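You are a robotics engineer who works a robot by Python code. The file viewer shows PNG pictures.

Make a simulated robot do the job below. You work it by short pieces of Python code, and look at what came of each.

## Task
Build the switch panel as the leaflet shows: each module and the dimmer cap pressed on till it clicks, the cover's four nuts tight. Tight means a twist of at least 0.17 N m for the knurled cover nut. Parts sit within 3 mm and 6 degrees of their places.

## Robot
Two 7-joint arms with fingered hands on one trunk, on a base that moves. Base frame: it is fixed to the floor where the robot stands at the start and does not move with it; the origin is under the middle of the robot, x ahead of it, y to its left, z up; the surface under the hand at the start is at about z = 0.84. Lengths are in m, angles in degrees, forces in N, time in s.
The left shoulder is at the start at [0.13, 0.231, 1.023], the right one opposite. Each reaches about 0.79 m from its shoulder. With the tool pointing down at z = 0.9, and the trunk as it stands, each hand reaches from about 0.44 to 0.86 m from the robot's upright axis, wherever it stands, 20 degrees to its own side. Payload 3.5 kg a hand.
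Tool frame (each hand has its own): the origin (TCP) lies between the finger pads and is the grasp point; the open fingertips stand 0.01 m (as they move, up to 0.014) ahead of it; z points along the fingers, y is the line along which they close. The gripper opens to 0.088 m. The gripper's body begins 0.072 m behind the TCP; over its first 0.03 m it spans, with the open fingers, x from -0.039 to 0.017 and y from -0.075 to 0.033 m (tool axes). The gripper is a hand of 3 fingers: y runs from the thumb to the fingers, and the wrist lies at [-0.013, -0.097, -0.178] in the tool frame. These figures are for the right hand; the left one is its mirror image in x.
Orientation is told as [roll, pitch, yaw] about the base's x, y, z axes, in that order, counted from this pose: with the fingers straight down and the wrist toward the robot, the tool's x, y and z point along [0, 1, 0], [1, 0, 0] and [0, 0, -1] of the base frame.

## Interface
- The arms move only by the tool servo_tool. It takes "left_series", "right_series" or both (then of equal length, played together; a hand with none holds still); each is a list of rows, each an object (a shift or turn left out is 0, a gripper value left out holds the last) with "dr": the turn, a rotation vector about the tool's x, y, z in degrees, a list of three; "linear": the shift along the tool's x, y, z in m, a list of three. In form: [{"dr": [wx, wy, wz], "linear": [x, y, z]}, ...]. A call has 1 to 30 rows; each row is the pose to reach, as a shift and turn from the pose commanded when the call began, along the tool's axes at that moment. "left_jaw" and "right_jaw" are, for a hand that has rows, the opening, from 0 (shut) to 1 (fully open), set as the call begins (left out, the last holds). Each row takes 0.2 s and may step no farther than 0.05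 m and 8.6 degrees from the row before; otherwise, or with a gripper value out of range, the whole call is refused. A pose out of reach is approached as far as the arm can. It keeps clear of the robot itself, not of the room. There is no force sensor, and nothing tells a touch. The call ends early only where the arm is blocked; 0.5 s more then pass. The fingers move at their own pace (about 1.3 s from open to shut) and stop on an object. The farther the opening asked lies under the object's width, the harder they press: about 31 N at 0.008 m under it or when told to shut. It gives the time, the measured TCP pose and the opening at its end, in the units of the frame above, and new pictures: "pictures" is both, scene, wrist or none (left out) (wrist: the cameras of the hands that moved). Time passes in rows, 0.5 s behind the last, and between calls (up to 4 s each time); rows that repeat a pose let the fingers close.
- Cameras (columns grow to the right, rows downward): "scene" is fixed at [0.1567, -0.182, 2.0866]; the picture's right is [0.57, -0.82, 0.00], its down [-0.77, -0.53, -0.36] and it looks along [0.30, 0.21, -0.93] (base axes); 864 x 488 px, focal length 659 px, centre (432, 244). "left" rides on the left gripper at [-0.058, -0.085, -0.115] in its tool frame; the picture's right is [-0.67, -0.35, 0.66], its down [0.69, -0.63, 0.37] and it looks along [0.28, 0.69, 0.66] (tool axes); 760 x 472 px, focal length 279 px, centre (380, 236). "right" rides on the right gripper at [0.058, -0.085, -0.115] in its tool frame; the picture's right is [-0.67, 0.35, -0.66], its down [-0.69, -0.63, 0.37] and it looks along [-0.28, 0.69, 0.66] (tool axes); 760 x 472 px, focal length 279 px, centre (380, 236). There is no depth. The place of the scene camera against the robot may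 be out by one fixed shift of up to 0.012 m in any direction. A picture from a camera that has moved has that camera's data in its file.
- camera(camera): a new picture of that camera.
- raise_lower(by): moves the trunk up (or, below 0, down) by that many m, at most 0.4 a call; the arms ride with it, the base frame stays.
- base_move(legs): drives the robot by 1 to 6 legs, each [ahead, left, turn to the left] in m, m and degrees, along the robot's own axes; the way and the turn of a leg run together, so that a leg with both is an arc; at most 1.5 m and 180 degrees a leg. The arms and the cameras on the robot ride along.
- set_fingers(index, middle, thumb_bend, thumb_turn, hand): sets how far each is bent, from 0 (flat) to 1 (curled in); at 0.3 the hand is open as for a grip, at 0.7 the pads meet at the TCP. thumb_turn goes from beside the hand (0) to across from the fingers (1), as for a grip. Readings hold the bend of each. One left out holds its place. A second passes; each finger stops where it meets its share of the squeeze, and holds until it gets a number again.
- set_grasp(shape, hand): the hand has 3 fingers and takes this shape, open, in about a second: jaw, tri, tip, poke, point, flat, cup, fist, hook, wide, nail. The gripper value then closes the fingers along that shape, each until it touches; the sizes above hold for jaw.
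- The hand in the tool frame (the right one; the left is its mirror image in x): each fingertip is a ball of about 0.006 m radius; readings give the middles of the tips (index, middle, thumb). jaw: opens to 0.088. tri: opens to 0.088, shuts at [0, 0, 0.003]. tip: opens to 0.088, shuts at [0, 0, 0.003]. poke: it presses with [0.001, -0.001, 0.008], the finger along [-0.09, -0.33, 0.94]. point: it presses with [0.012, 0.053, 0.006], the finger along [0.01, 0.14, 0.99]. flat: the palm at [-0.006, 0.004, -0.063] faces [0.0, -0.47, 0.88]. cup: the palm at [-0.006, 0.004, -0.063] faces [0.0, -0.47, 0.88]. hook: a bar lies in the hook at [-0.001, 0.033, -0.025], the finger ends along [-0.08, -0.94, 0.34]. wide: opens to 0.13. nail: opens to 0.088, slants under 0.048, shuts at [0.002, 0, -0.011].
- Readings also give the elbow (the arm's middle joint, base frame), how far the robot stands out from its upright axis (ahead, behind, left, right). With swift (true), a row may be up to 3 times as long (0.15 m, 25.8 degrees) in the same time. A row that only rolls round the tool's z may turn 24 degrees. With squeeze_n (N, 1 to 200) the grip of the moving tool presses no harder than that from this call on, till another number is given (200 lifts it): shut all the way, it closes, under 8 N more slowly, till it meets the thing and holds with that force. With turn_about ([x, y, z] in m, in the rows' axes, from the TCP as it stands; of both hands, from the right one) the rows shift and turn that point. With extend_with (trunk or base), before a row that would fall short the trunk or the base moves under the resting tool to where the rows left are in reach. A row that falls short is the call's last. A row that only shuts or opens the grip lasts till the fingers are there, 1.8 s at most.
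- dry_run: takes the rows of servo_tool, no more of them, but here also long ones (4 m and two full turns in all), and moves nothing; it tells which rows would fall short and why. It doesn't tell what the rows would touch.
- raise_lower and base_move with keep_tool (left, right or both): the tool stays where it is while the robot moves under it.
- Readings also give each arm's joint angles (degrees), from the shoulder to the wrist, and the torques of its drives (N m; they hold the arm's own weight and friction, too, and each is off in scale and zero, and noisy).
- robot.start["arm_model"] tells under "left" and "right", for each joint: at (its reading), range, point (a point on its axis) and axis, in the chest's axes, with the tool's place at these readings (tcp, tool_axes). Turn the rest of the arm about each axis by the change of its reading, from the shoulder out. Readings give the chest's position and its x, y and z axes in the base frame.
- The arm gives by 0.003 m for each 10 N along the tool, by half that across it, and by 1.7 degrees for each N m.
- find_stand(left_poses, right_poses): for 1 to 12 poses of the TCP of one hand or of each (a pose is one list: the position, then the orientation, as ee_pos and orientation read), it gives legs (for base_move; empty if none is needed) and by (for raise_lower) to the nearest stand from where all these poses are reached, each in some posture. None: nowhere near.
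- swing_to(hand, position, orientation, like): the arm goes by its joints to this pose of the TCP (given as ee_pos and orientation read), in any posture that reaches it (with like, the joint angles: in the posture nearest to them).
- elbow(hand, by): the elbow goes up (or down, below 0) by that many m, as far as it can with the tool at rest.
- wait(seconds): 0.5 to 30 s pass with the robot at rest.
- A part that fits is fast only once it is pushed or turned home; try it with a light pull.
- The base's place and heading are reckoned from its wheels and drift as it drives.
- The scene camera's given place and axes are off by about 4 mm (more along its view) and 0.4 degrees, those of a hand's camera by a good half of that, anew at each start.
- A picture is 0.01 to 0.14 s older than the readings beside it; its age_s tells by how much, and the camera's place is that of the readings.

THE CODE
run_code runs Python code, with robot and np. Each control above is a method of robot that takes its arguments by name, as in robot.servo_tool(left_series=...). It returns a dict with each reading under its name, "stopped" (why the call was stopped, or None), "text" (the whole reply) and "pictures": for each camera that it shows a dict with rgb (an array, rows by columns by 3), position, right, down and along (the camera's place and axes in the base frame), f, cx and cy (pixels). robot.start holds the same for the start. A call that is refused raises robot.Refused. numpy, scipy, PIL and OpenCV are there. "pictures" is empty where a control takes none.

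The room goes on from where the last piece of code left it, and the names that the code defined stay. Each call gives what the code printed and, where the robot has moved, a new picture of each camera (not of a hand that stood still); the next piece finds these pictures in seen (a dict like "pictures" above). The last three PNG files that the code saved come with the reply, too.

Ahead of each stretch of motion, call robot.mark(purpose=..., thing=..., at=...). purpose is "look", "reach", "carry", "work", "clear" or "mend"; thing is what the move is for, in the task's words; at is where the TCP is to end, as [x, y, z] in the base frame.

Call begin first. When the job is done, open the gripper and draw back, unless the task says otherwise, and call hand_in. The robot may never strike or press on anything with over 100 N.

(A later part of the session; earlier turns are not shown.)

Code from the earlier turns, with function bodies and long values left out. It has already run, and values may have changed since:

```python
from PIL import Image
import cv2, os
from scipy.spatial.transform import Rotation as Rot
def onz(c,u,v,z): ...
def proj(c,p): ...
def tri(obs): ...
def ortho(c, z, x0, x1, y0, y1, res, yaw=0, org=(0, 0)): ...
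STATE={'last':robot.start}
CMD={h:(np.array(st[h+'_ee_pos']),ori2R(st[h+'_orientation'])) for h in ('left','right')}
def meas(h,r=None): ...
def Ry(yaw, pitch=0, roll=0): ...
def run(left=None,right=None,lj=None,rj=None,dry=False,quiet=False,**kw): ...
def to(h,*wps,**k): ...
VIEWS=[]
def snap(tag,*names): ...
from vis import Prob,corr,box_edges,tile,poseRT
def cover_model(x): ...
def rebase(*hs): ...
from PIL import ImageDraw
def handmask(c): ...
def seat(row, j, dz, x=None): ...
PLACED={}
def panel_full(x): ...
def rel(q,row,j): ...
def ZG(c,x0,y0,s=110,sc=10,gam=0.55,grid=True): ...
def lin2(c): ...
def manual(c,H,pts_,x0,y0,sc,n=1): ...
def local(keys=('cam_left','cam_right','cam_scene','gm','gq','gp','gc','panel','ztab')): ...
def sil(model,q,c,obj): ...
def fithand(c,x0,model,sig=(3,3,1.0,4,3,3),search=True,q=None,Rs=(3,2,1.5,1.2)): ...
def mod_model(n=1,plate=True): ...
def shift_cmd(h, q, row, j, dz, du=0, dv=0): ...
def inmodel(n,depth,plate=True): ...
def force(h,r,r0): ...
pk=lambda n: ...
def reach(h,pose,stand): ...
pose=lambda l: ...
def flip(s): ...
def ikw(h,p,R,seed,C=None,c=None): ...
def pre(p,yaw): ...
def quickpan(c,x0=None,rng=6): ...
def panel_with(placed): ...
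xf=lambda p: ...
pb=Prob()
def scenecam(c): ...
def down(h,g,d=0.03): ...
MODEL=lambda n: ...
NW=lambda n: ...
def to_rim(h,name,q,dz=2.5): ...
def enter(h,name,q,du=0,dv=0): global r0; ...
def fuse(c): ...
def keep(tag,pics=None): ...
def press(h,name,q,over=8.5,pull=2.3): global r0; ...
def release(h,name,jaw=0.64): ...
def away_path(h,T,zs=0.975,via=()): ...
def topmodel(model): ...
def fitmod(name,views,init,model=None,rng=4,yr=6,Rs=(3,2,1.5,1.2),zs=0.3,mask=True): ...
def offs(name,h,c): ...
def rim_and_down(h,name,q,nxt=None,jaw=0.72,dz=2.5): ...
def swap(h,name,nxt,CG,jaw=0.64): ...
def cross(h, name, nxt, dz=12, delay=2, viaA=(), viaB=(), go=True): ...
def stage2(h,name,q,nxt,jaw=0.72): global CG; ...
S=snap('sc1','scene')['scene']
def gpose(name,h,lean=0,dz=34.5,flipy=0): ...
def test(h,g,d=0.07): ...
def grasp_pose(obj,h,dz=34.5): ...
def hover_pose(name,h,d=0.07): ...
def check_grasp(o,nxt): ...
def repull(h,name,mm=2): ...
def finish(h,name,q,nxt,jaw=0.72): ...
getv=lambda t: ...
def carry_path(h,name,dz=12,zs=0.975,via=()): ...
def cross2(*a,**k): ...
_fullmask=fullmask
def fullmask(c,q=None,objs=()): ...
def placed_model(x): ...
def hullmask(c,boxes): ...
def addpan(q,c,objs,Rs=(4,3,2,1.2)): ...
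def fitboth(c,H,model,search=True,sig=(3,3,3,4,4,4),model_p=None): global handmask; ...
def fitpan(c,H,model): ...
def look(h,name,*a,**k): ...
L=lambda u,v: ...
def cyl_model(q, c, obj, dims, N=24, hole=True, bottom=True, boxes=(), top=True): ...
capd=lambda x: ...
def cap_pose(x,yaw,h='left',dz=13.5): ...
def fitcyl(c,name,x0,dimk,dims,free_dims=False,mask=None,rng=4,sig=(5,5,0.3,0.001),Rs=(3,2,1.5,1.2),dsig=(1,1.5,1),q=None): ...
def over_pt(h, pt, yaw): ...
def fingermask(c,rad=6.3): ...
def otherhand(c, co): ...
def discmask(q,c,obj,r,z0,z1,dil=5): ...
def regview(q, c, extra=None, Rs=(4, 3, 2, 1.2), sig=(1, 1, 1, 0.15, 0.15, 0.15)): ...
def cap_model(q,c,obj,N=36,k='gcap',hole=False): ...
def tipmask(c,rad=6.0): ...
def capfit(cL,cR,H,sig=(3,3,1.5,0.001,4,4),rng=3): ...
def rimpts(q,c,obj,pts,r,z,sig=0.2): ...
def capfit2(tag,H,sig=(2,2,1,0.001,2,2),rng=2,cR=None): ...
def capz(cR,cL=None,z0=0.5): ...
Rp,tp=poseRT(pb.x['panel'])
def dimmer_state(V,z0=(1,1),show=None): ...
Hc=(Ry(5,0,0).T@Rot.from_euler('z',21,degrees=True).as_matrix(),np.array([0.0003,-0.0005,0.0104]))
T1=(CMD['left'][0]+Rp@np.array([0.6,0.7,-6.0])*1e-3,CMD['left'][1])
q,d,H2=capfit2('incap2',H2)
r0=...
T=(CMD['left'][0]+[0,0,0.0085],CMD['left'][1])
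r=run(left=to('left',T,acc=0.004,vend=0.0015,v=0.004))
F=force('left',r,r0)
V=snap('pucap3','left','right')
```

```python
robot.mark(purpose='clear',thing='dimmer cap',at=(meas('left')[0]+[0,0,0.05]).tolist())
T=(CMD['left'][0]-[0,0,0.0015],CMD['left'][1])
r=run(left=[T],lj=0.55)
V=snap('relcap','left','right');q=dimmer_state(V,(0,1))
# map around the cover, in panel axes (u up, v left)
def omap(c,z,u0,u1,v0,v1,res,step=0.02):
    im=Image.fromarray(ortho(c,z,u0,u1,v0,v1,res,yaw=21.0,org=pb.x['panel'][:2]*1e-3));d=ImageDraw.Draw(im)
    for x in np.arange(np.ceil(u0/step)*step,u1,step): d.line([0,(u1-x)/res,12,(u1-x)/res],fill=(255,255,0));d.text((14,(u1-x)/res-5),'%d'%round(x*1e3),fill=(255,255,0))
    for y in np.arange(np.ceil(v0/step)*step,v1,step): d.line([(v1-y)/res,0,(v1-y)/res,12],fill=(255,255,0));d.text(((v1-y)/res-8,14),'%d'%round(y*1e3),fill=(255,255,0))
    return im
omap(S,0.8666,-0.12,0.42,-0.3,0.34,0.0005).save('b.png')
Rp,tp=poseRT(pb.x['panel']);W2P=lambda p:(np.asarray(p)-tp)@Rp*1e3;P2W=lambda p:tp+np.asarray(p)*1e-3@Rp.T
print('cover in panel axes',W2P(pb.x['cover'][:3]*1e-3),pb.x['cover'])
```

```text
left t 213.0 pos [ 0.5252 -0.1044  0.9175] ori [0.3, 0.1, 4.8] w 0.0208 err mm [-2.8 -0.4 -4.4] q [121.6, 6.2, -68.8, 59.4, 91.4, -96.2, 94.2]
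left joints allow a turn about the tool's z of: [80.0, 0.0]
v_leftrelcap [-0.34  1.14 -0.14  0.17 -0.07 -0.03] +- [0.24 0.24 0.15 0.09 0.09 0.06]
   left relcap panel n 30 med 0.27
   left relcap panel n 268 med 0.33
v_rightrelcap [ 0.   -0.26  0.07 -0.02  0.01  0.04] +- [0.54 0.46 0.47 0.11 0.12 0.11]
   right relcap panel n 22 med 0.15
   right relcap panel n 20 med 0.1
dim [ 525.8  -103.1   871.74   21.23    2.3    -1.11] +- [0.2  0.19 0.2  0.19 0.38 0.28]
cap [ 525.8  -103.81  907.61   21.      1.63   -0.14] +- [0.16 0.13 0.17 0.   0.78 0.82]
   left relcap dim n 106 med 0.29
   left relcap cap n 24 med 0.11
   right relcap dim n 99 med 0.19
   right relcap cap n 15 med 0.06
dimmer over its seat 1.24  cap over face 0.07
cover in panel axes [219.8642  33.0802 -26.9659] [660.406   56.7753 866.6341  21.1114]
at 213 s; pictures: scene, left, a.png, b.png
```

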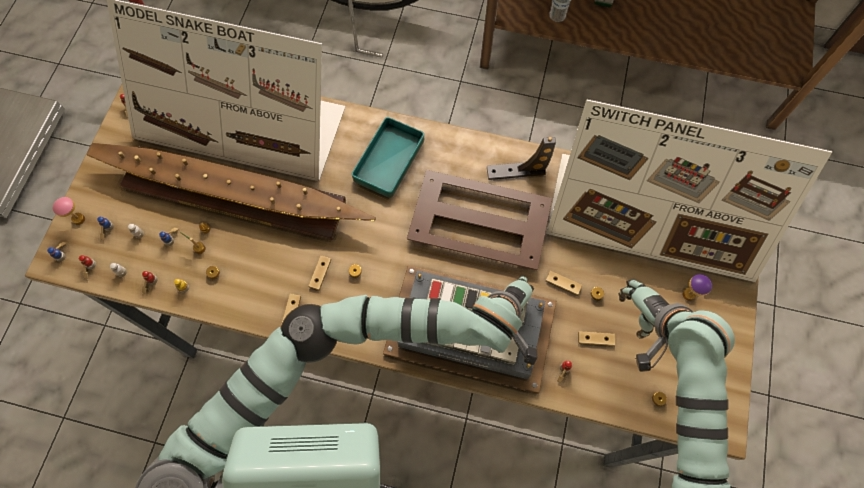

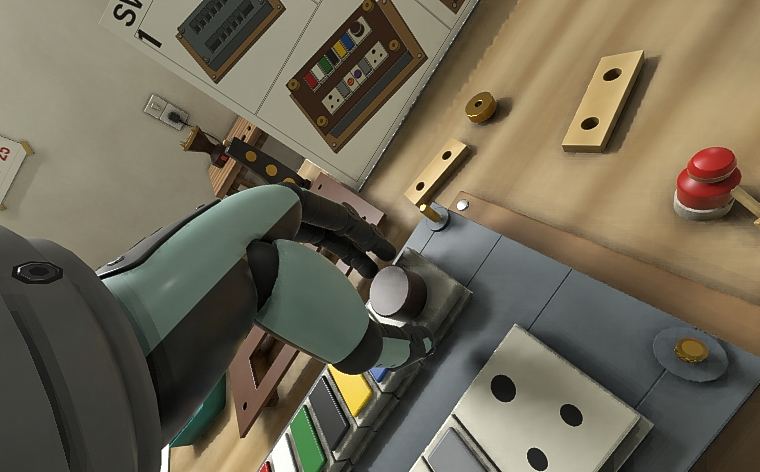

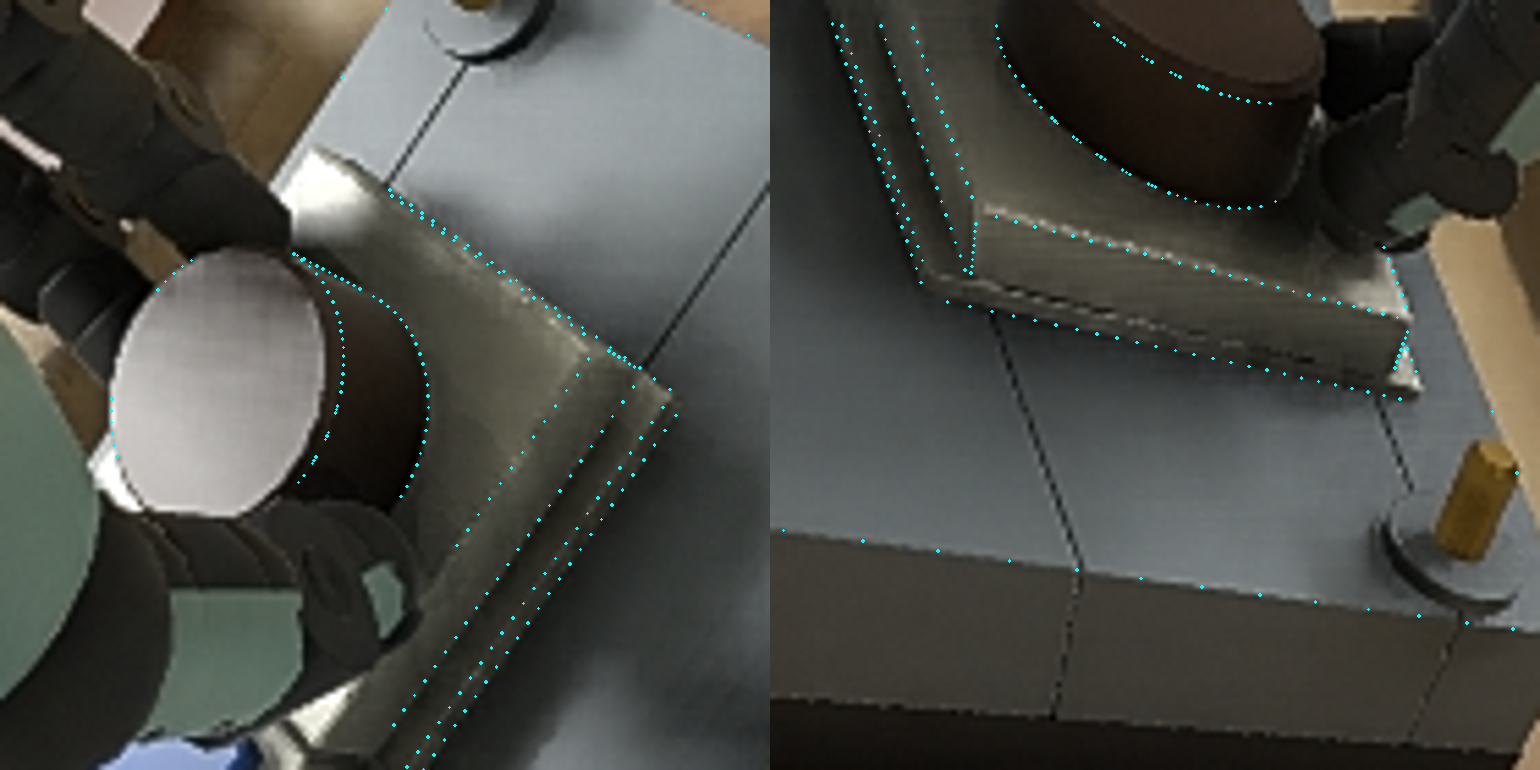

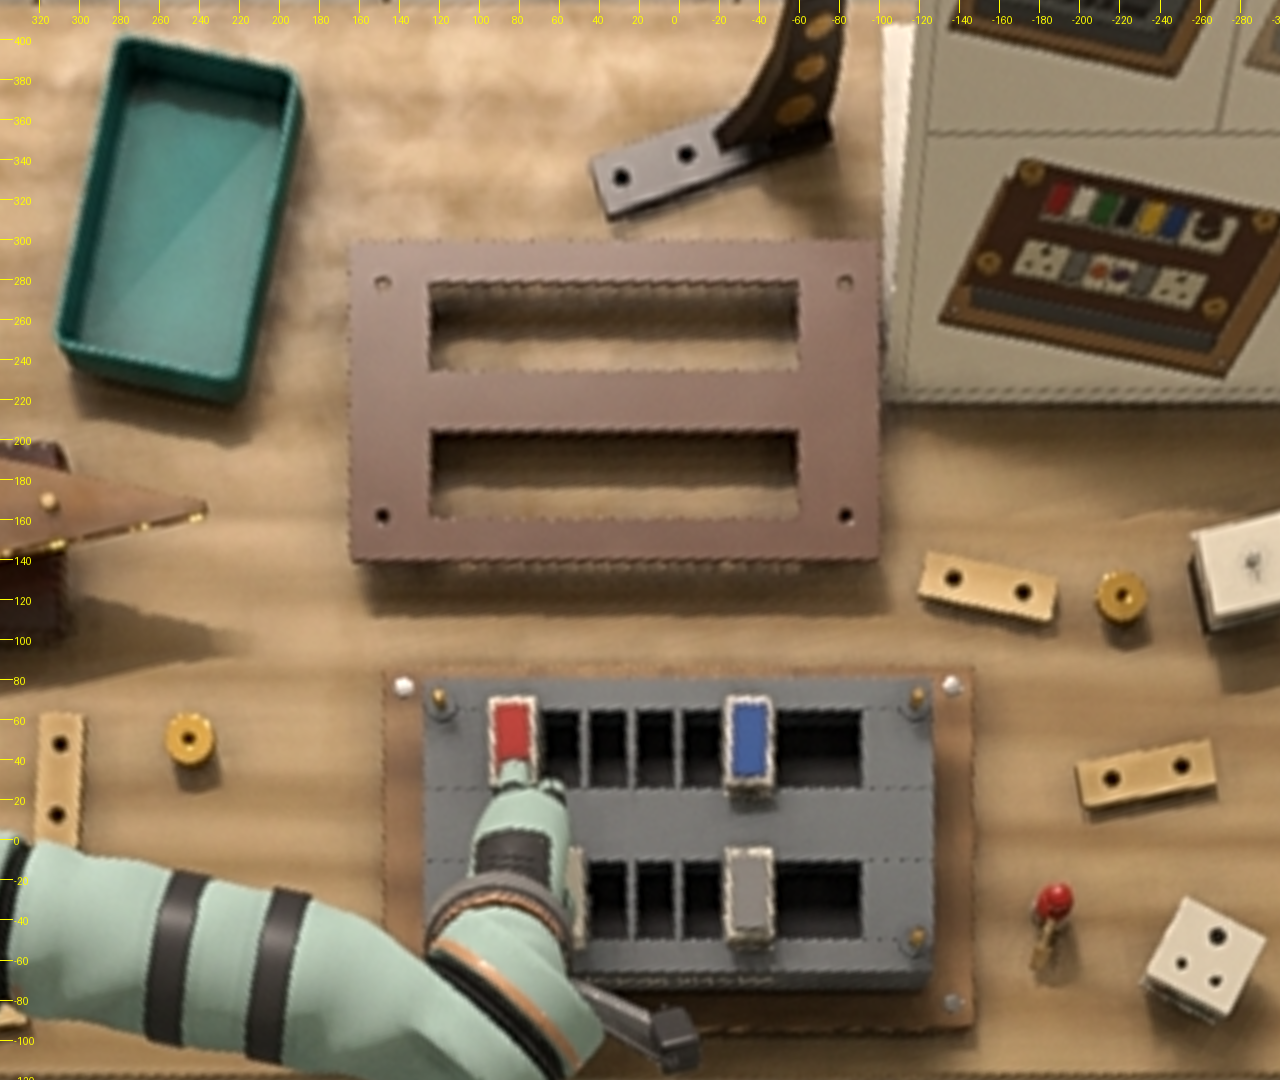

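```python
cL,cR=V['left'],V['right']
tile([ZG(cL,290,140,120,7,0.6),ZG(cR,270,70,120,7,0.6),ZG(getv('hvdimmer'),130,40,150,5,0.5),ZG(getv('hovdimmer'),130,0,300,2,0.5).resize((840,840))]).save('a.png')
```

```text
at 213 s; pictures: a.png
```

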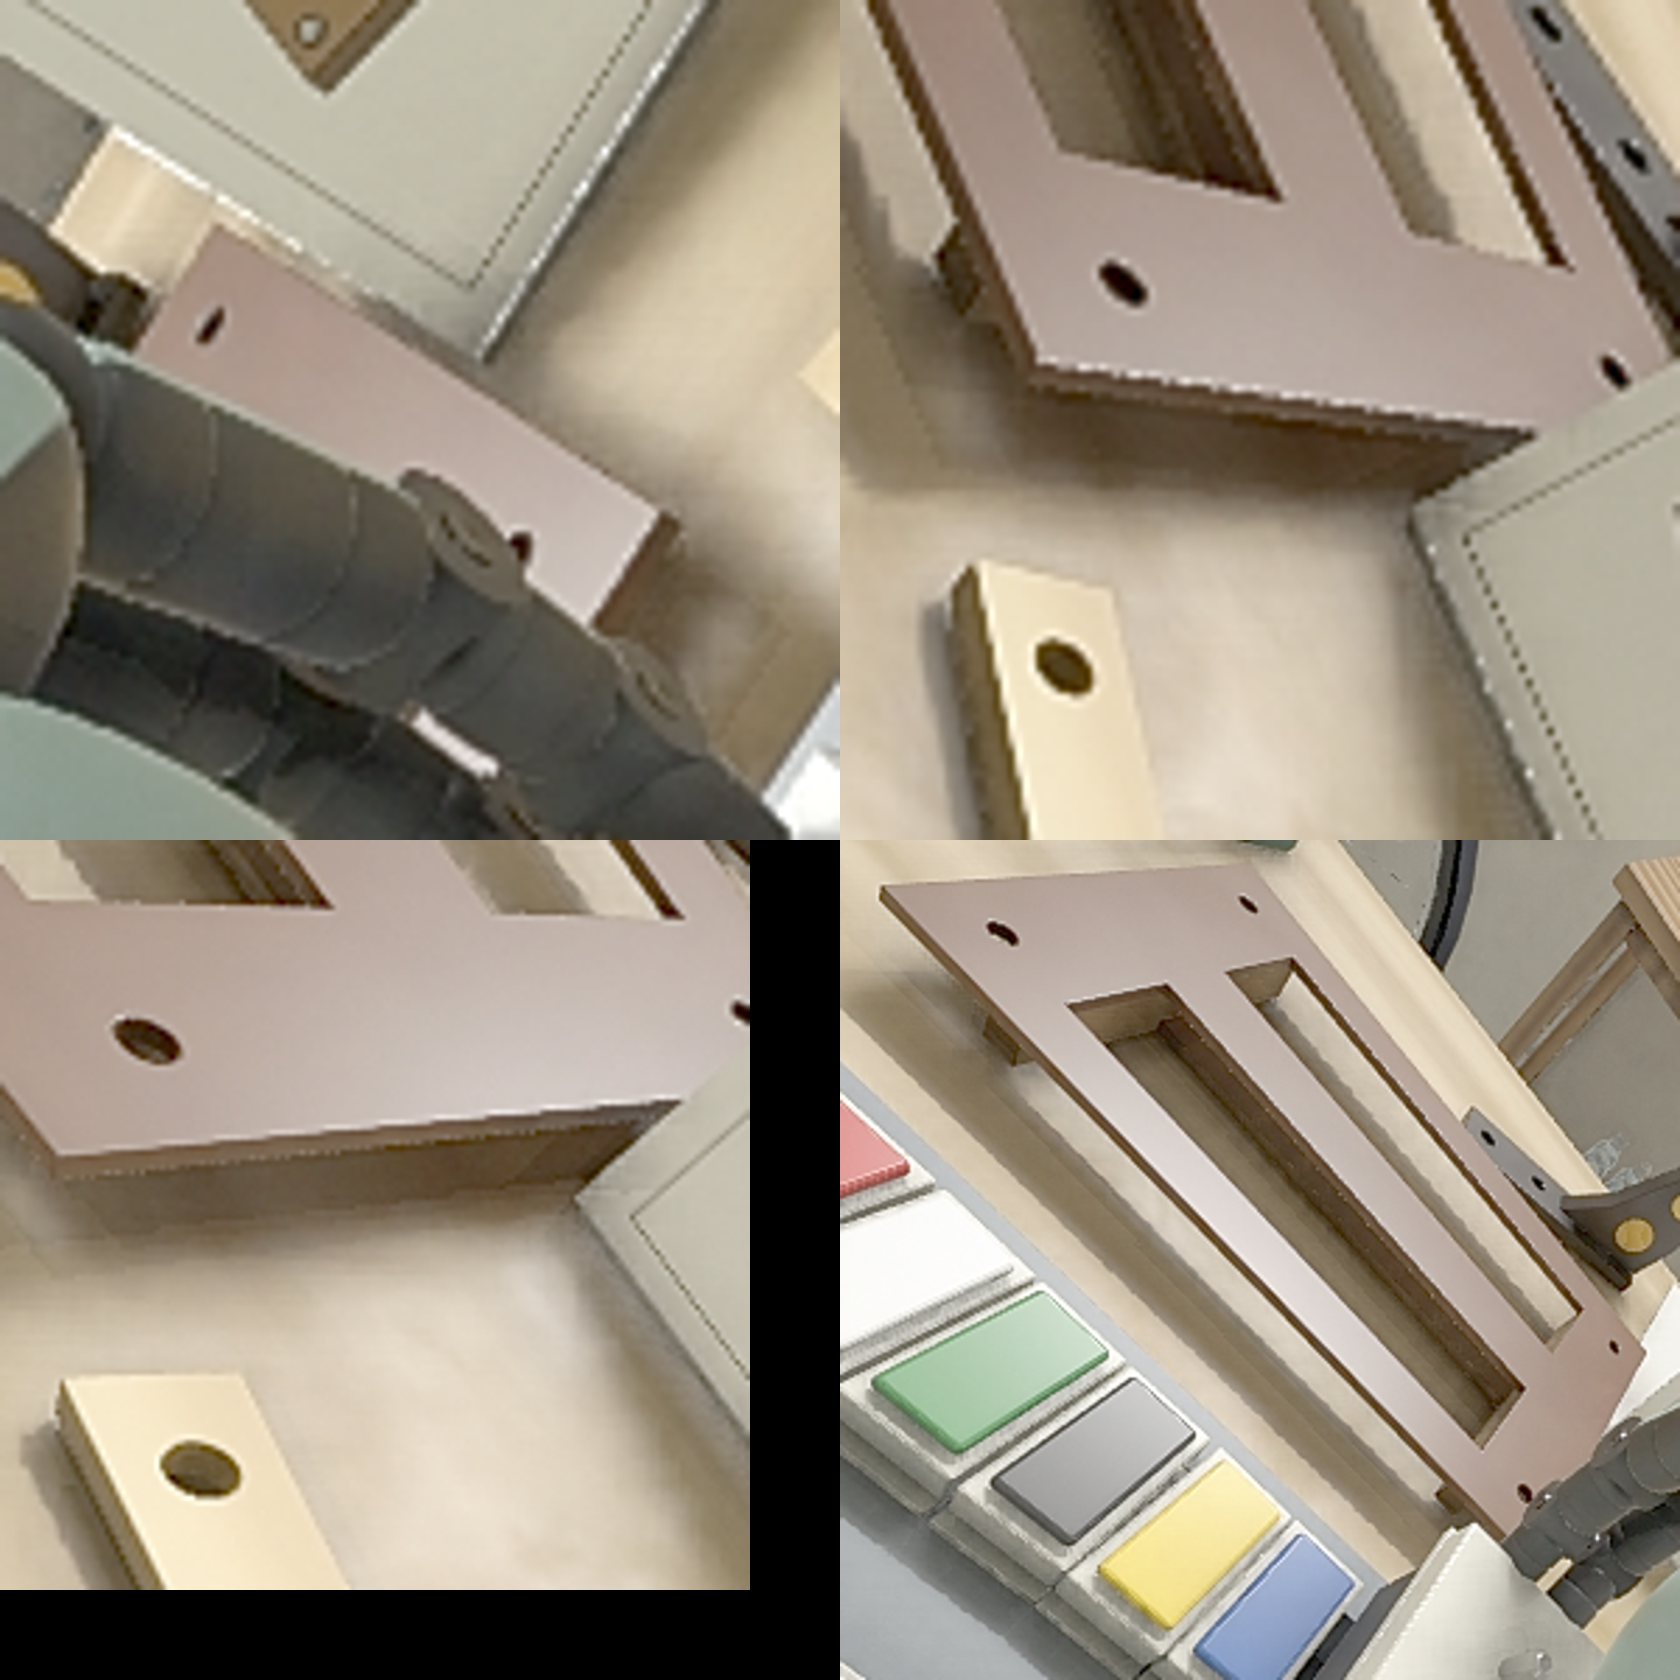

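```python
p_,e_=tri([(q.cam(cL),359.3,191.4),(q.cam(cR),351.4,143.1)]);print('leaflet corner',W2P(p_).round(1),e_)
def gv(t,h): return [v for v in VIEWS if v['tag']==t and v['name']==h][-1]
def cover_full(x):
    hu,hv,wv,ui,uo,th=x['gc'];E=list(cover_model(x)[0]);a,b,rh=x['gh']
    E+=[((-hu,-hv,-th),(-hu,hv,-th)),((-hu,-hv,-th),(hu,-hv,-th)),((-hu,hv,-th),(hu,hv,-th))]
    A=np.linspace(0,2*np.pi,9)
    for su in (-1,1):
        for sv in (-1,1):
            P=np.stack([su*a+rh*1.04*np.cos(A),sv*b+rh*1.04*np.sin(A),0*A],1);E+=[(P[i],P[i+1]) for i in range(8)]
    B=[((-hu,-uo),(-hv,hv),(-th,0)),((uo,hu),(-hv,hv),(-th,0)),((-ui,ui),(-hv,hv),(-th,0)),((-hu,hu),(wv,hv),(-th,0)),((-hu,hu),(-hv,-wv),(-th,0))]
    return E,B,None
def stud_model(q,c,obj='panel',which=((1,1),(1,-1),(-1,1),(-1,-1)),washer=True,zmin=None):
    R,t=poseRT(q.x[obj]);o=R.T@(q.cam(c)['position']-t)*1e3
    def m(x):
        a,b,r,zt,rw,zw=x['gst'];E=[];B=[]
        for su,sv in which:
            c0=np.array([su*a,sv*b,0]);d=o-np.array([su*58,sv*115,0]);a0=np.arctan2(d[1],d[0]);z0=zw if zmin is None else zmin
            arc=lambda r_,z,A:[(c0+[r_*np.cos(A[i]),r_*np.sin(A[i]),z],c0+[r_*np.cos(A[i+1]),r_*np.sin(A[i+1]),z]) for i in range(len(A)-1)]
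            for s_ in (-1,1):
                e=np.array([np.cos(a0+s_*1.54),np.sin(a0+s_*1.54),0])*r;E.append((c0+e+[0,0,z0],c0+e+[0,0,zt-1]))
            E+=arc(r-0.5,zt,a0+np.pi+np.linspace(-1.2,1.2,4))
            if washer:
                E+=arc(r,zw,a0+np.linspace(-1.3,1.3,4));E+=arc(rw,zw,a0+np.linspace(-1.4,1.4,9));E+=arc(rw,0,a0+np.linspace(-1.2,1.2,8))
        return E,B,None
    return m
qb=local();qb.var('gst',[57.8,115,3,16.5,9.5,3],[2,2,.5,3,2,1]);qb.var('gh',[57.8,115,3.8],[2,2,1]);qb.var('cover',pb.x['cover'],[3,3,2,1]);qb.var('gc',pb.x['gc'],[1,1,1,1,1,1])
views=[('hovdimmer','right',((1,1),)),('hovcap','right',((1,-1),)),('hovcap','left',((1,-1),(-1,-1))),('hovsocketR','right',((1,1),(-1,-1))),('hovgray2','left',((1,-1),(-1,-1),(-1,1))),('hovblack','left',((1,-1),(1,1))),('pugray2','left',((1,-1),(-1,1)))]
full=dict(PLACED);order=[(-1,4),(1,5),(1,0),(-1,0),(1,4),(1,1),(-1,3),(1,2),(-1,2),(1,3),(-1,5),(-1,1),(1,6)]
nplaced={'hovdimmer':12,'hovcap':13,'hovsocketR':10,'hovgray2':11,'hovblack':9,'pugray2':11}
ims=[]
for t,h,wh in views:
    c=gv(t,h);PLACED.clear();PLACED.update({k:full[k] for k in order[:nplaced[t]]})
    ex=np.zeros((472,760),np.uint8);cv2.circle(ex,(410 if h=='left' else 352,305),62,1,-1)
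    regview(qb,c,ex>0);qb.items=[]
PLACED.clear();PLACED.update(full)
for t,h,wh in views:
    c=gv(t,h);qb.add(c,'panel',stud_model(qb,c,which=wh),mask=_fullmask(c))
qb.fit(['gst'],(4,3,2,1.5));qb.report(['gst'])
for it,(t,h,wh) in zip(qb.items,views):
    for su,sv in wh:
        u,v=proj(qb.cam(it['c']),qb.world('panel',[su*58,sv*115,8])).astype(int);ims.append(qb.draw(it['c'],(u-40,v-40,u+40,v+40),4.5))
tile(ims,4).save('a.png')
```

```text
leaflet corner [ 226.2 -105.6  -46.4] [array([-0.4, -0.2]), array([-0.3,  0.2])]
v_righthovdimmer [ 0.7   0.54 -0.88  0.22  0.26  0.28] +- [0.22 0.21 0.15 0.05 0.08 0.04]
   right hovdimmer panel n 22 med 0.29
   right hovdimmer panel n 675 med 0.28
v_righthovcap [-0.86 -0.96 -0.21  0.02 -0.05  0.06] +- [0.51 0.4  0.41 0.1  0.11 0.1 ]
   right hovcap panel n 29 med 0.16
   right hovcap panel n 104 med 0.27
v_lefthovcap [ 0.55  0.33  0.27  0.09 -0.    0.01] +- [0.27 0.3  0.18 0.1  0.09 0.06]
   left hovcap panel n 31 med 0.23
   left hovcap panel n 249 med 0.45
v_righthovsocketR [ 0.44 -0.97 -0.15  0.03 -0.05  0.13] +- [0.19 0.17 0.11 0.05 0.05 0.03]
   right hovsocketR panel n 87 med 0.21
   right hovsocketR panel n 596 med 0.29
v_lefthovgray2 [-0.87  1.5   0.71  0.18  0.04 -0.18] +- [0.3  0.18 0.11 0.04 0.08 0.03]
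   left hovgray2 panel n 114 med 0.12
   left hovgray2 panel n 445 med 0.31
v_lefthovblack [-0.5   0.15  0.69  0.3   0.01 -0.13] +- [0.17 0.17 0.1  0.05 0.06 0.03]
   left hovblack panel n 155 med 0.13
   left hovblack panel n 385 med 0.28
v_leftpugray2 [-0.28  1.39 -0.21  0.22  0.1  -0.14] +- [0.23 0.12 0.09 0.03 0.07 0.03]
   left pugray2 panel n 112 med 0.08
   left pugray2 panel n 389 med 0.35
gst [ 57.86 115.79   2.87  18.49   7.89   2.95] +- [0.02 0.02 0.02 0.09 0.03 0.06]
   right hovdimmer panel n 47 med 0.24
   right hovcap panel n 31 med 0.36
   left hovcap panel n 85 med 0.37
   right hovsocketR panel n 61 med 0.21
   left hovgray2 panel n 117 med 0.3
   left hovblack panel n 35 med 0.12
   left pugray2 panel n 69 med 0.27
at 213 s; pictures: a.png
```

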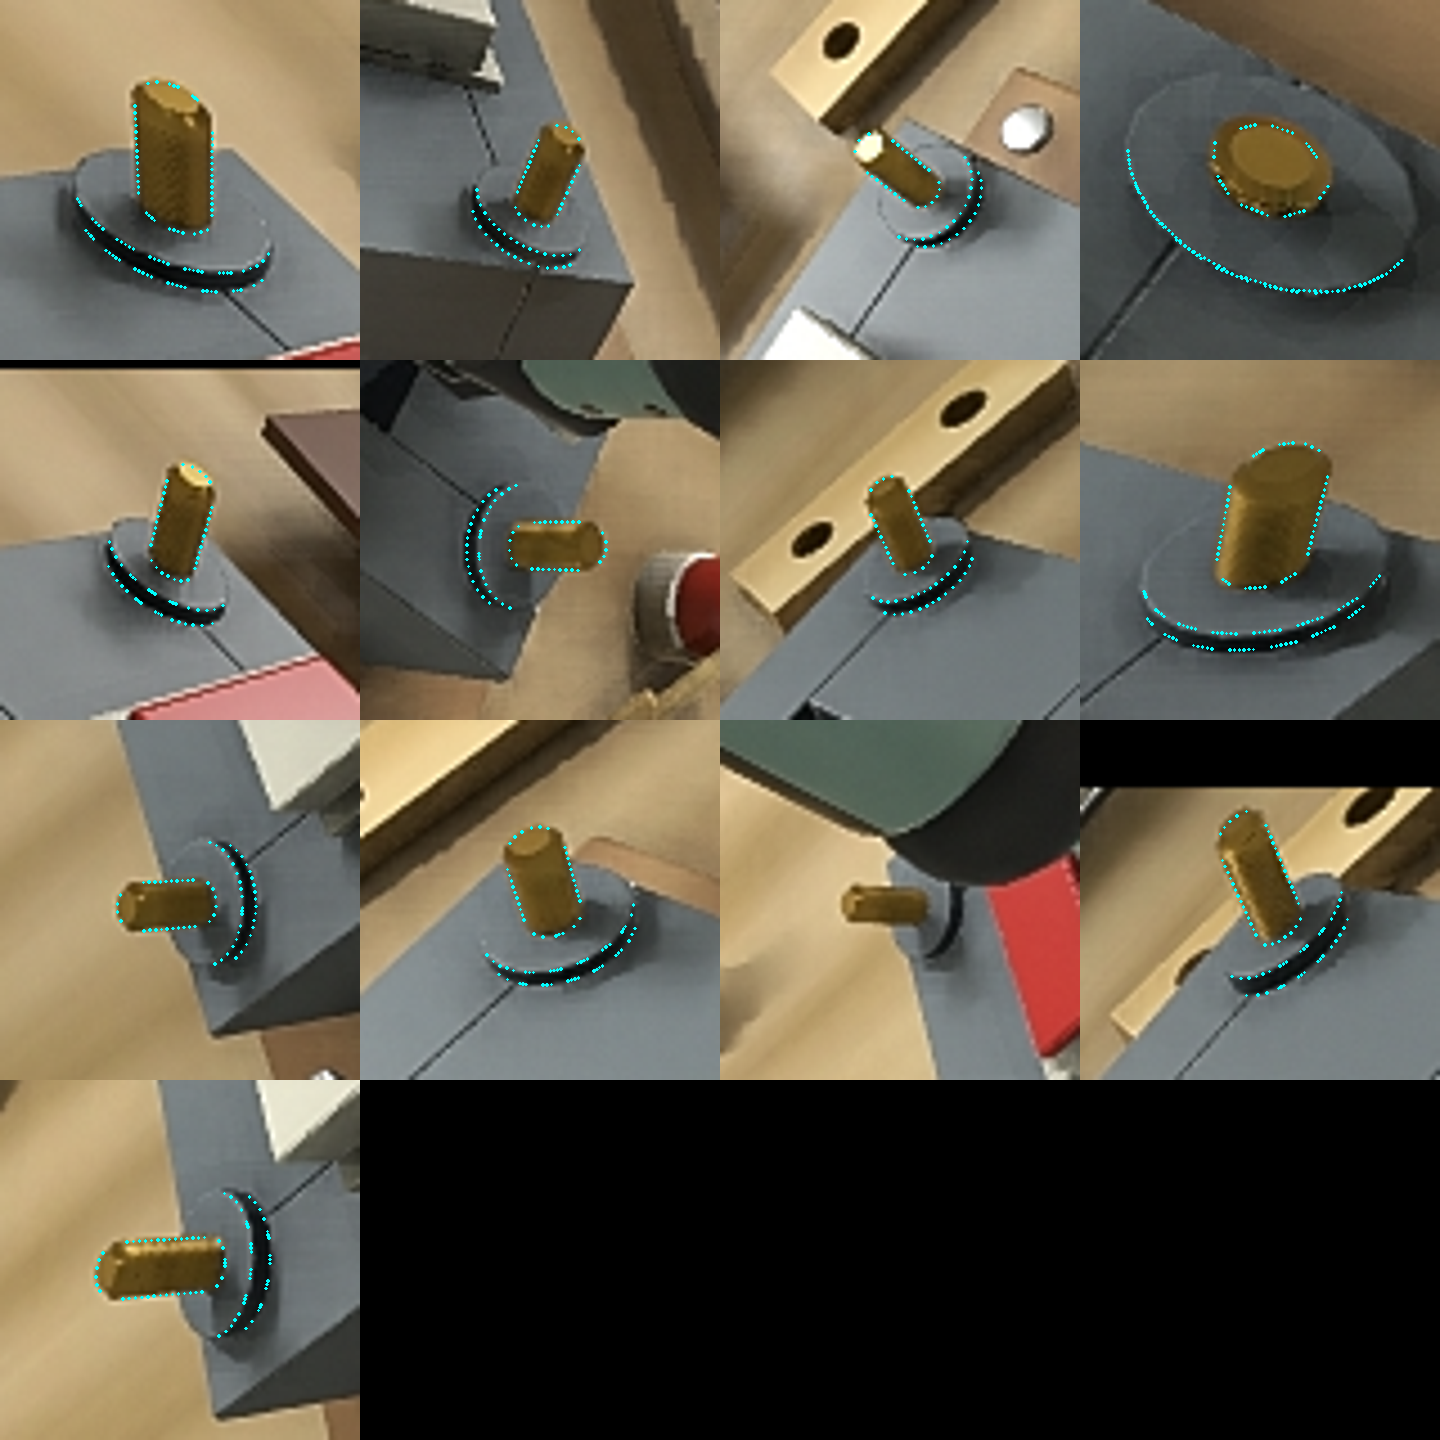

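```python
pb.x['gst']=qb.x['gst'].copy();qb.items=[]
cv_=[gv('hovdimmer','right'),gv('hovcap','right'),gv('hovcap','left'),gv('hovsocketR','right'),gv('hovgray2','left'),gv('hovblack','left')]
for c in cv_:
    ex=np.zeros((472,760),np.uint8);cv2.circle(ex,(410 if c['name']=='left' else 352,300),62,1,-1)
    qb.add(c,'cover',cover_full,mask=fullmask(c)|(ex>0))
qb.fit(['cover','gc','gh'],(3,2,1.5));qb.report(['cover','gc','gh']);print(W2P(qb.x['cover'][:3]*1e-3))
tile([qb.draw(cv_[0],(130,0,440,250),2.8),qb.draw(cv_[1],(200,0,420,160),4),qb.draw(cv_[3],(200,0,450,220),3.2),qb.draw(cv_[5],(270,60,500,290),3)]).save('a.png')
```

```text
cover [661.26  56.32 866.36  20.92] +- [0.13 0.09 0.1  0.03]
gc [ 80.06 133.12  92.84  15.17  59.03   4.36] +- [0.09 0.07 0.07 0.09 0.09 0.1 ]
gh [ 58.11 116.16   3.69] +- [0.14 0.12 0.09]
   right hovdimmer cover n 251 med 0.72
   right hovcap cover n 198 med 0.13
   left hovcap cover n 63 med 0.18
   right hovsocketR cover n 255 med 0.32
   left hovgray2 cover n 168 med 0.26
   left hovblack cover n 137 med 0.14
[220.4992  32.3494 -27.241 ]
at 213 s; pictures: a.png
```

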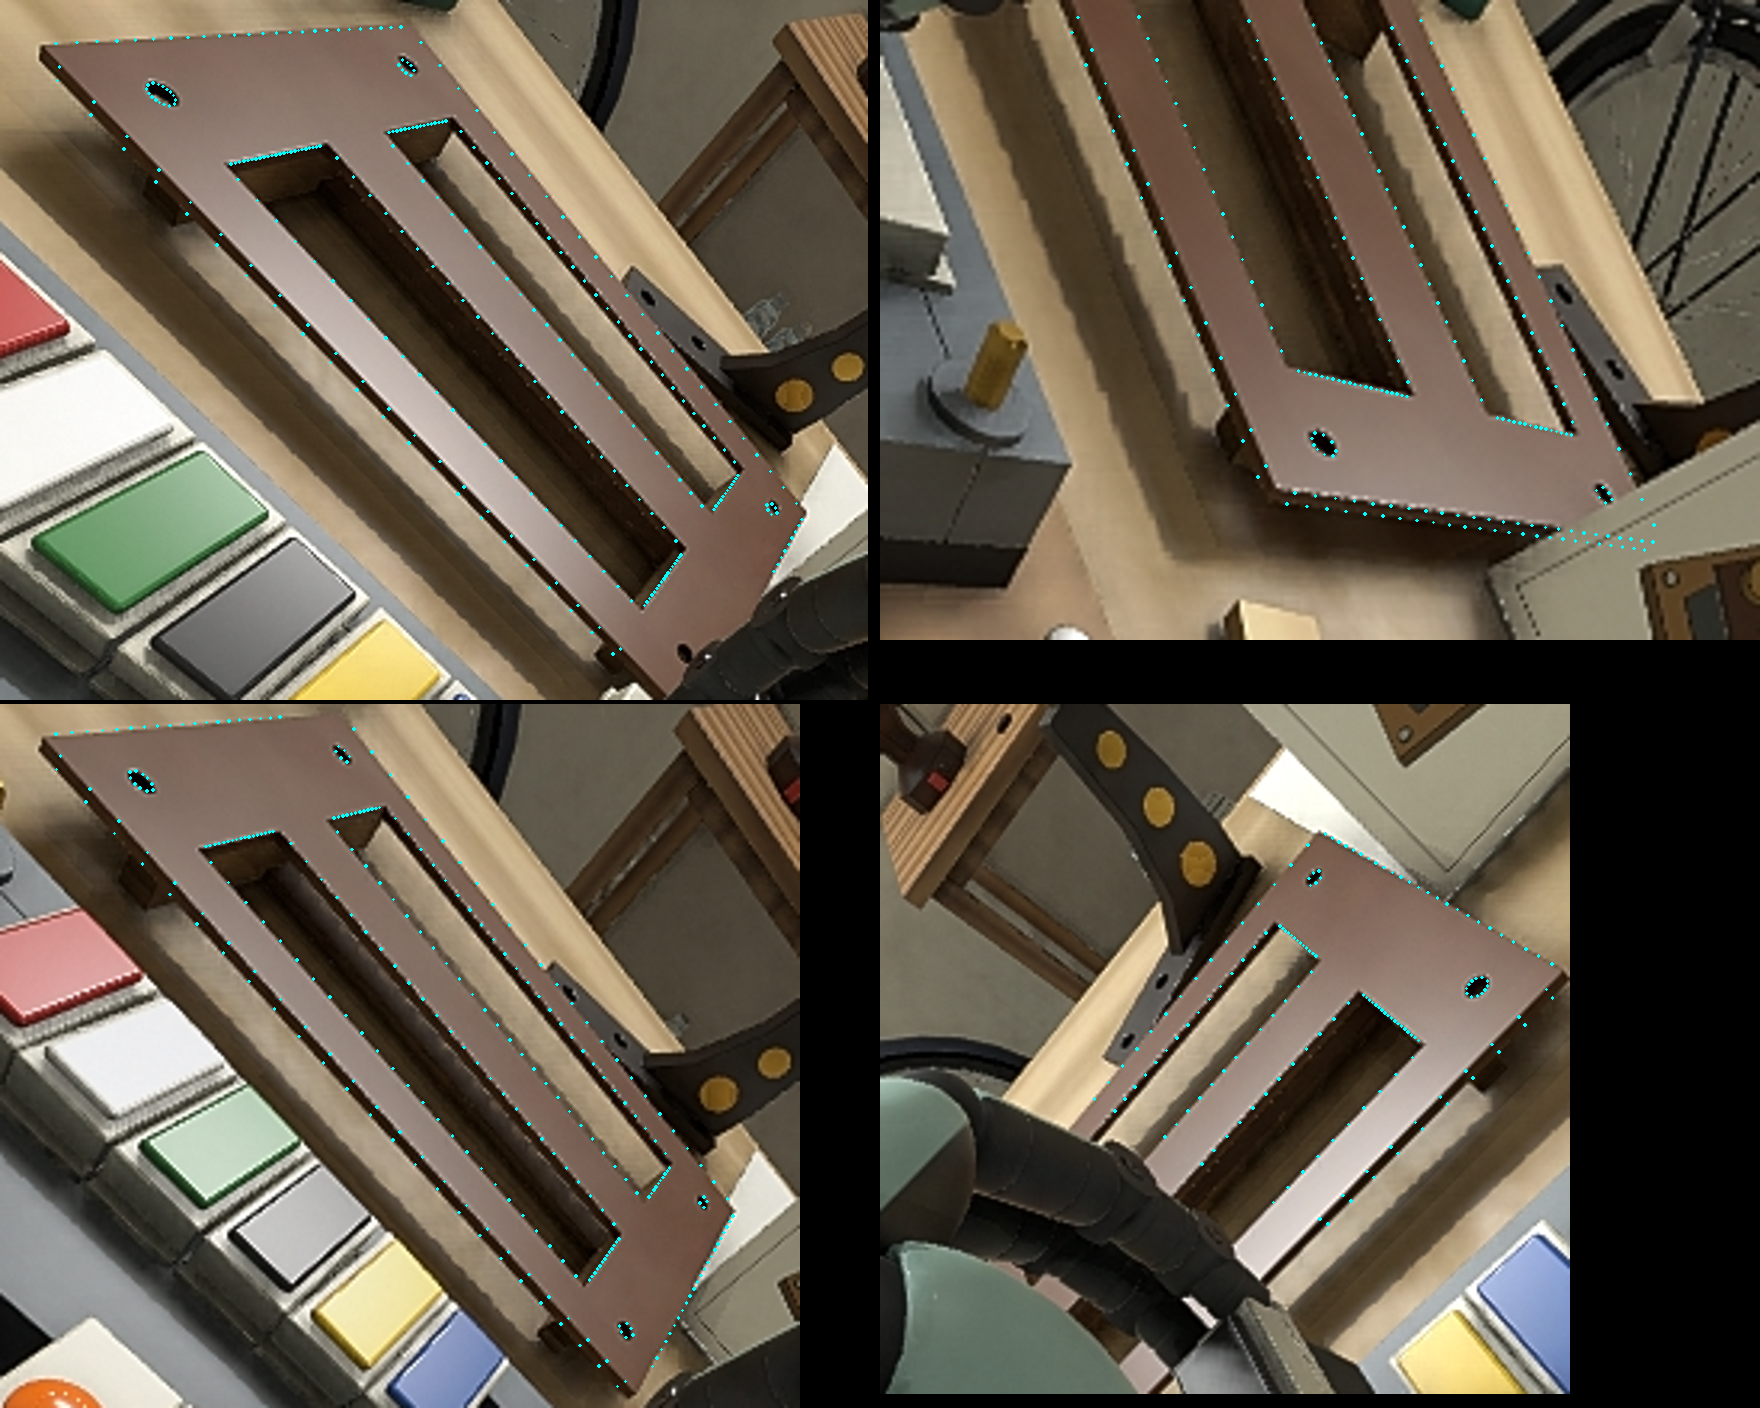

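```python
pb.x['cover']=qb.x['cover'].copy();pb.x['gc']=np.array([80.,133.,92.7,15.1,59.1,4.0]);pb.x['gh']=np.array([58,116,3.75])
def PT(u,v,z,yaw): 
    p=P2W([u,v,0]);p[2]=z;return p,Ry(21.0+yaw,0,0)
rebase()
HL=PT(201.5,180,0.900,2.9);HR=PT(177.5,-116,0.900,-5.5)
p0=CMD['left'][0]
pl=to('left',(np.r_[p0[:2],0.962],None),(HL[0]+[0,0,0.055],HL[1]),HL,v=0.045,acc=0.012,vend=0.01,blend=0.03,w=7)
pr=[CMD['right']]*5+to('right',(HR[0]+[0,0,0.045]-0.01*Rp[:,0],HR[1]),HR,v=0.04,acc=0.012,vend=0.01,blend=0.03,w=7)
print(len(pl),len(pr));rr=run(left=pl,right=pr,dry=True)
N=max(len(pl),len(pr));pl2=(pl+[pl[-1]]*N)[:N];pr2=(pr+[pr[-1]]*N)[:N]
exL=[PT(201.5,170,0.864,2.9),PT(150,172,0.94,2.9),PT(-19,138,0.94,2.9),PT(-19,138,0.895,2.9)];exR=[PT(177.5,-106,0.864,-5.5),PT(126,-104,0.94,-5.5),PT(-43,-138,0.94,-5.5),PT(-43,-138,0.895,-5.5)]
rr=run(left=pl2+exL,right=pr2+exR,dry=True)
```

```text
13 15
15 rows; every row is in reach
left fingertips at the last pose, as now bent (base frame): [[0.62, 0.194, 0.896], [0.614, 0.209, 0.896], [0.564, 0.176, 0.897]]
right fingertips at the last pose, as now bent (base frame): [[0.706, -0.084, 0.896], [0.71, -0.098, 0.895], [0.641, -0.107, 0.896]]
19 rows; every row is in reach
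left fingertips at the last pose, as now bent (base frame): [[0.429, 0.076, 0.892], [0.424, 0.091, 0.892], [0.373, 0.057, 0.892]]
right fingertips at the last pose, as now bent (base frame): [[0.508, -0.184, 0.891], [0.512, -0.197, 0.89], [0.443, -0.207, 0.891]]
at 214 s; pictures: scene
```

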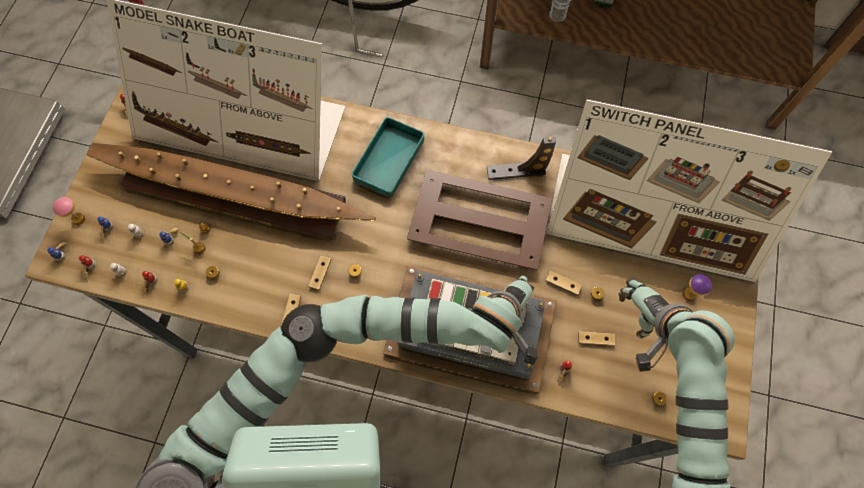

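```python
robot.mark(purpose='reach',thing='cover',at=HL[0].tolist())
r=run(left=pl,right=pr,lj=1.0,rj=0.49);print(r['left_fingertips'],r['right_fingertips'])
V=snap('hvcover','left','right')
```

```text
left t 217.5 pos [0.5915 0.1895 0.8999] ori [0.1, 0.1, 24.1] w 0.0878 err mm [ 0.9  2.1 -0.1] q [109.5, 31.8, -66.8, 58.7, 86.3, -91.3, 82.8]
right t 217.5 pos [ 0.6747 -0.098   0.8991] ori [0.2, 0.2, 15.7] w 0.0423 err mm [ 0.4 -0.4 -0.9] q [96.2, 62.9, -59.2, 79.4, 90.6, -86.6, 69.8]
left joints allow a turn about the tool's z of: [70.0, -40.0]
right joints allow a turn about the tool's z of: [90.0, -80.0]
[[-0.0044, 0.0489, 0.0019], [0.0087, 0.05, 0.0031], [-0.0001, -0.0502, 0.0028]] [[0.0047, 0.0284, 0.003], [-0.0082, 0.027, 0.0031], [0.0002, -0.0279, 0.0027]]
at 218 s; pictures: scene, right, left
```

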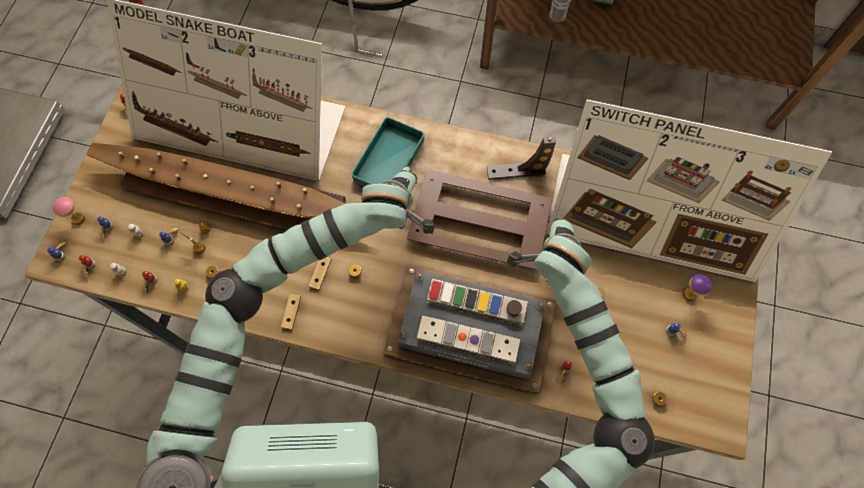

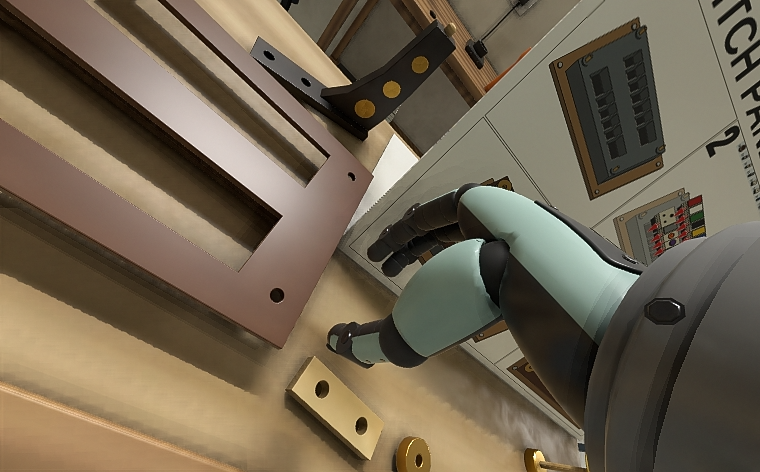

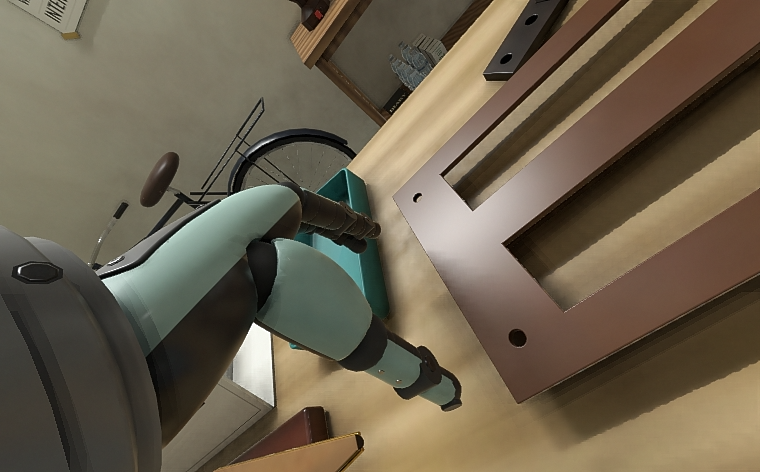

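```python
pb.x['gh']=np.array([58,116,3.75])
def cover_in(c,x0,sig=(3,3,2,1,.3,.3),Rs=(5,3,2,1.2),mask=None,model=None,q=None):
    q=q or local();q.x['gh']=pb.x['gh'];q.x['gst']=pb.x['gst'];x0=np.r_[x0,np.zeros(6-len(x0))];k='cv'+c['name'];q.var(k,x0,sig);it=q.items;q.items=[]
    m=_fullmask(c)|handmask(c)
    if mask is not None: m=m|mask
    q.add(c,k,model or cover_full,mask=m);q.fit([k],Rs);q.report([k]);q.items+=it
    R,t=poseRT(q.x[k]);p,Rt=c['tcp'];tips=((p+c['tips']@Rt.T)-t)@R*1e3
    print(c['name'],'TCP in cover',((p-t)@R*1e3).round(1),'ori',Rot.from_matrix(R.T@Rt@Ry(0,0,0).T).as_euler('xyz',degrees=True).round(1),'tips',tips.round(1).tolist())
    return q,(Rt.T@R,Rt.T@(t-p))
QC={}
for h in ('left','right'): QC[h]=cover_in(V[h],pb.x['cover'])
tile([QC['left'][0].draw(V['left'],(360,100,700,440),2.5),QC['right'][0].draw(V['right'],(80,60,420,400),2.5)]).save('a.png')
cc=pb.cam(V['left'])
for nm,(u,v) in (('tray far corner rim',(346,169)),('tray near corner rim',(372,322)),('tray near corner foot',(388,318)),('tray far foot',(366,185))):
    print(nm,[W2P(onz(cc,u,v,z)).round(0).tolist() for z in ((0.87,0.88) if 'rim' in nm else (0.8426,))])
```

```text
cvleft [660.4   56.85 865.99  21.     0.13  -0.13] +- [0.06 0.05 0.14 0.04 0.08 0.09]
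   left hvcover cvleft n 174 med 0.21
left TCP in cover [-17.5 148.2  34.2] ori [-0.   0.4  3.1] tips [[31.6, 146.4, 32.0], [32.0, 159.5, 30.8], [-67.6, 145.4, 31.7]]
cvright [660.74  56.86 865.6   20.96   0.12   0.18] +- [0.12 0.05 0.18 0.05 0.07 0.09]
   right hvcover cvright n 170 med 0.17
right TCP in cover [ -42.5 -149.3   33.4] ori [ 0.1  0.1 -5.4] tips [[-13.7, -147.3, 30.4], [-16.4, -160.0, 30.2], [-70.2, -146.5, 30.7]]
tray far corner rim [[380.0, 191.0, -24.0], [362.0, 186.0, -14.0]]
tray near corner rim [[217.0, 223.0, -24.0], [211.0, 216.0, -14.0]]
tray near corner foot [[228.0, 227.0, -51.0]]
tray far foot [[373.0, 191.0, -51.0]]
at 218 s; pictures: a.png
```

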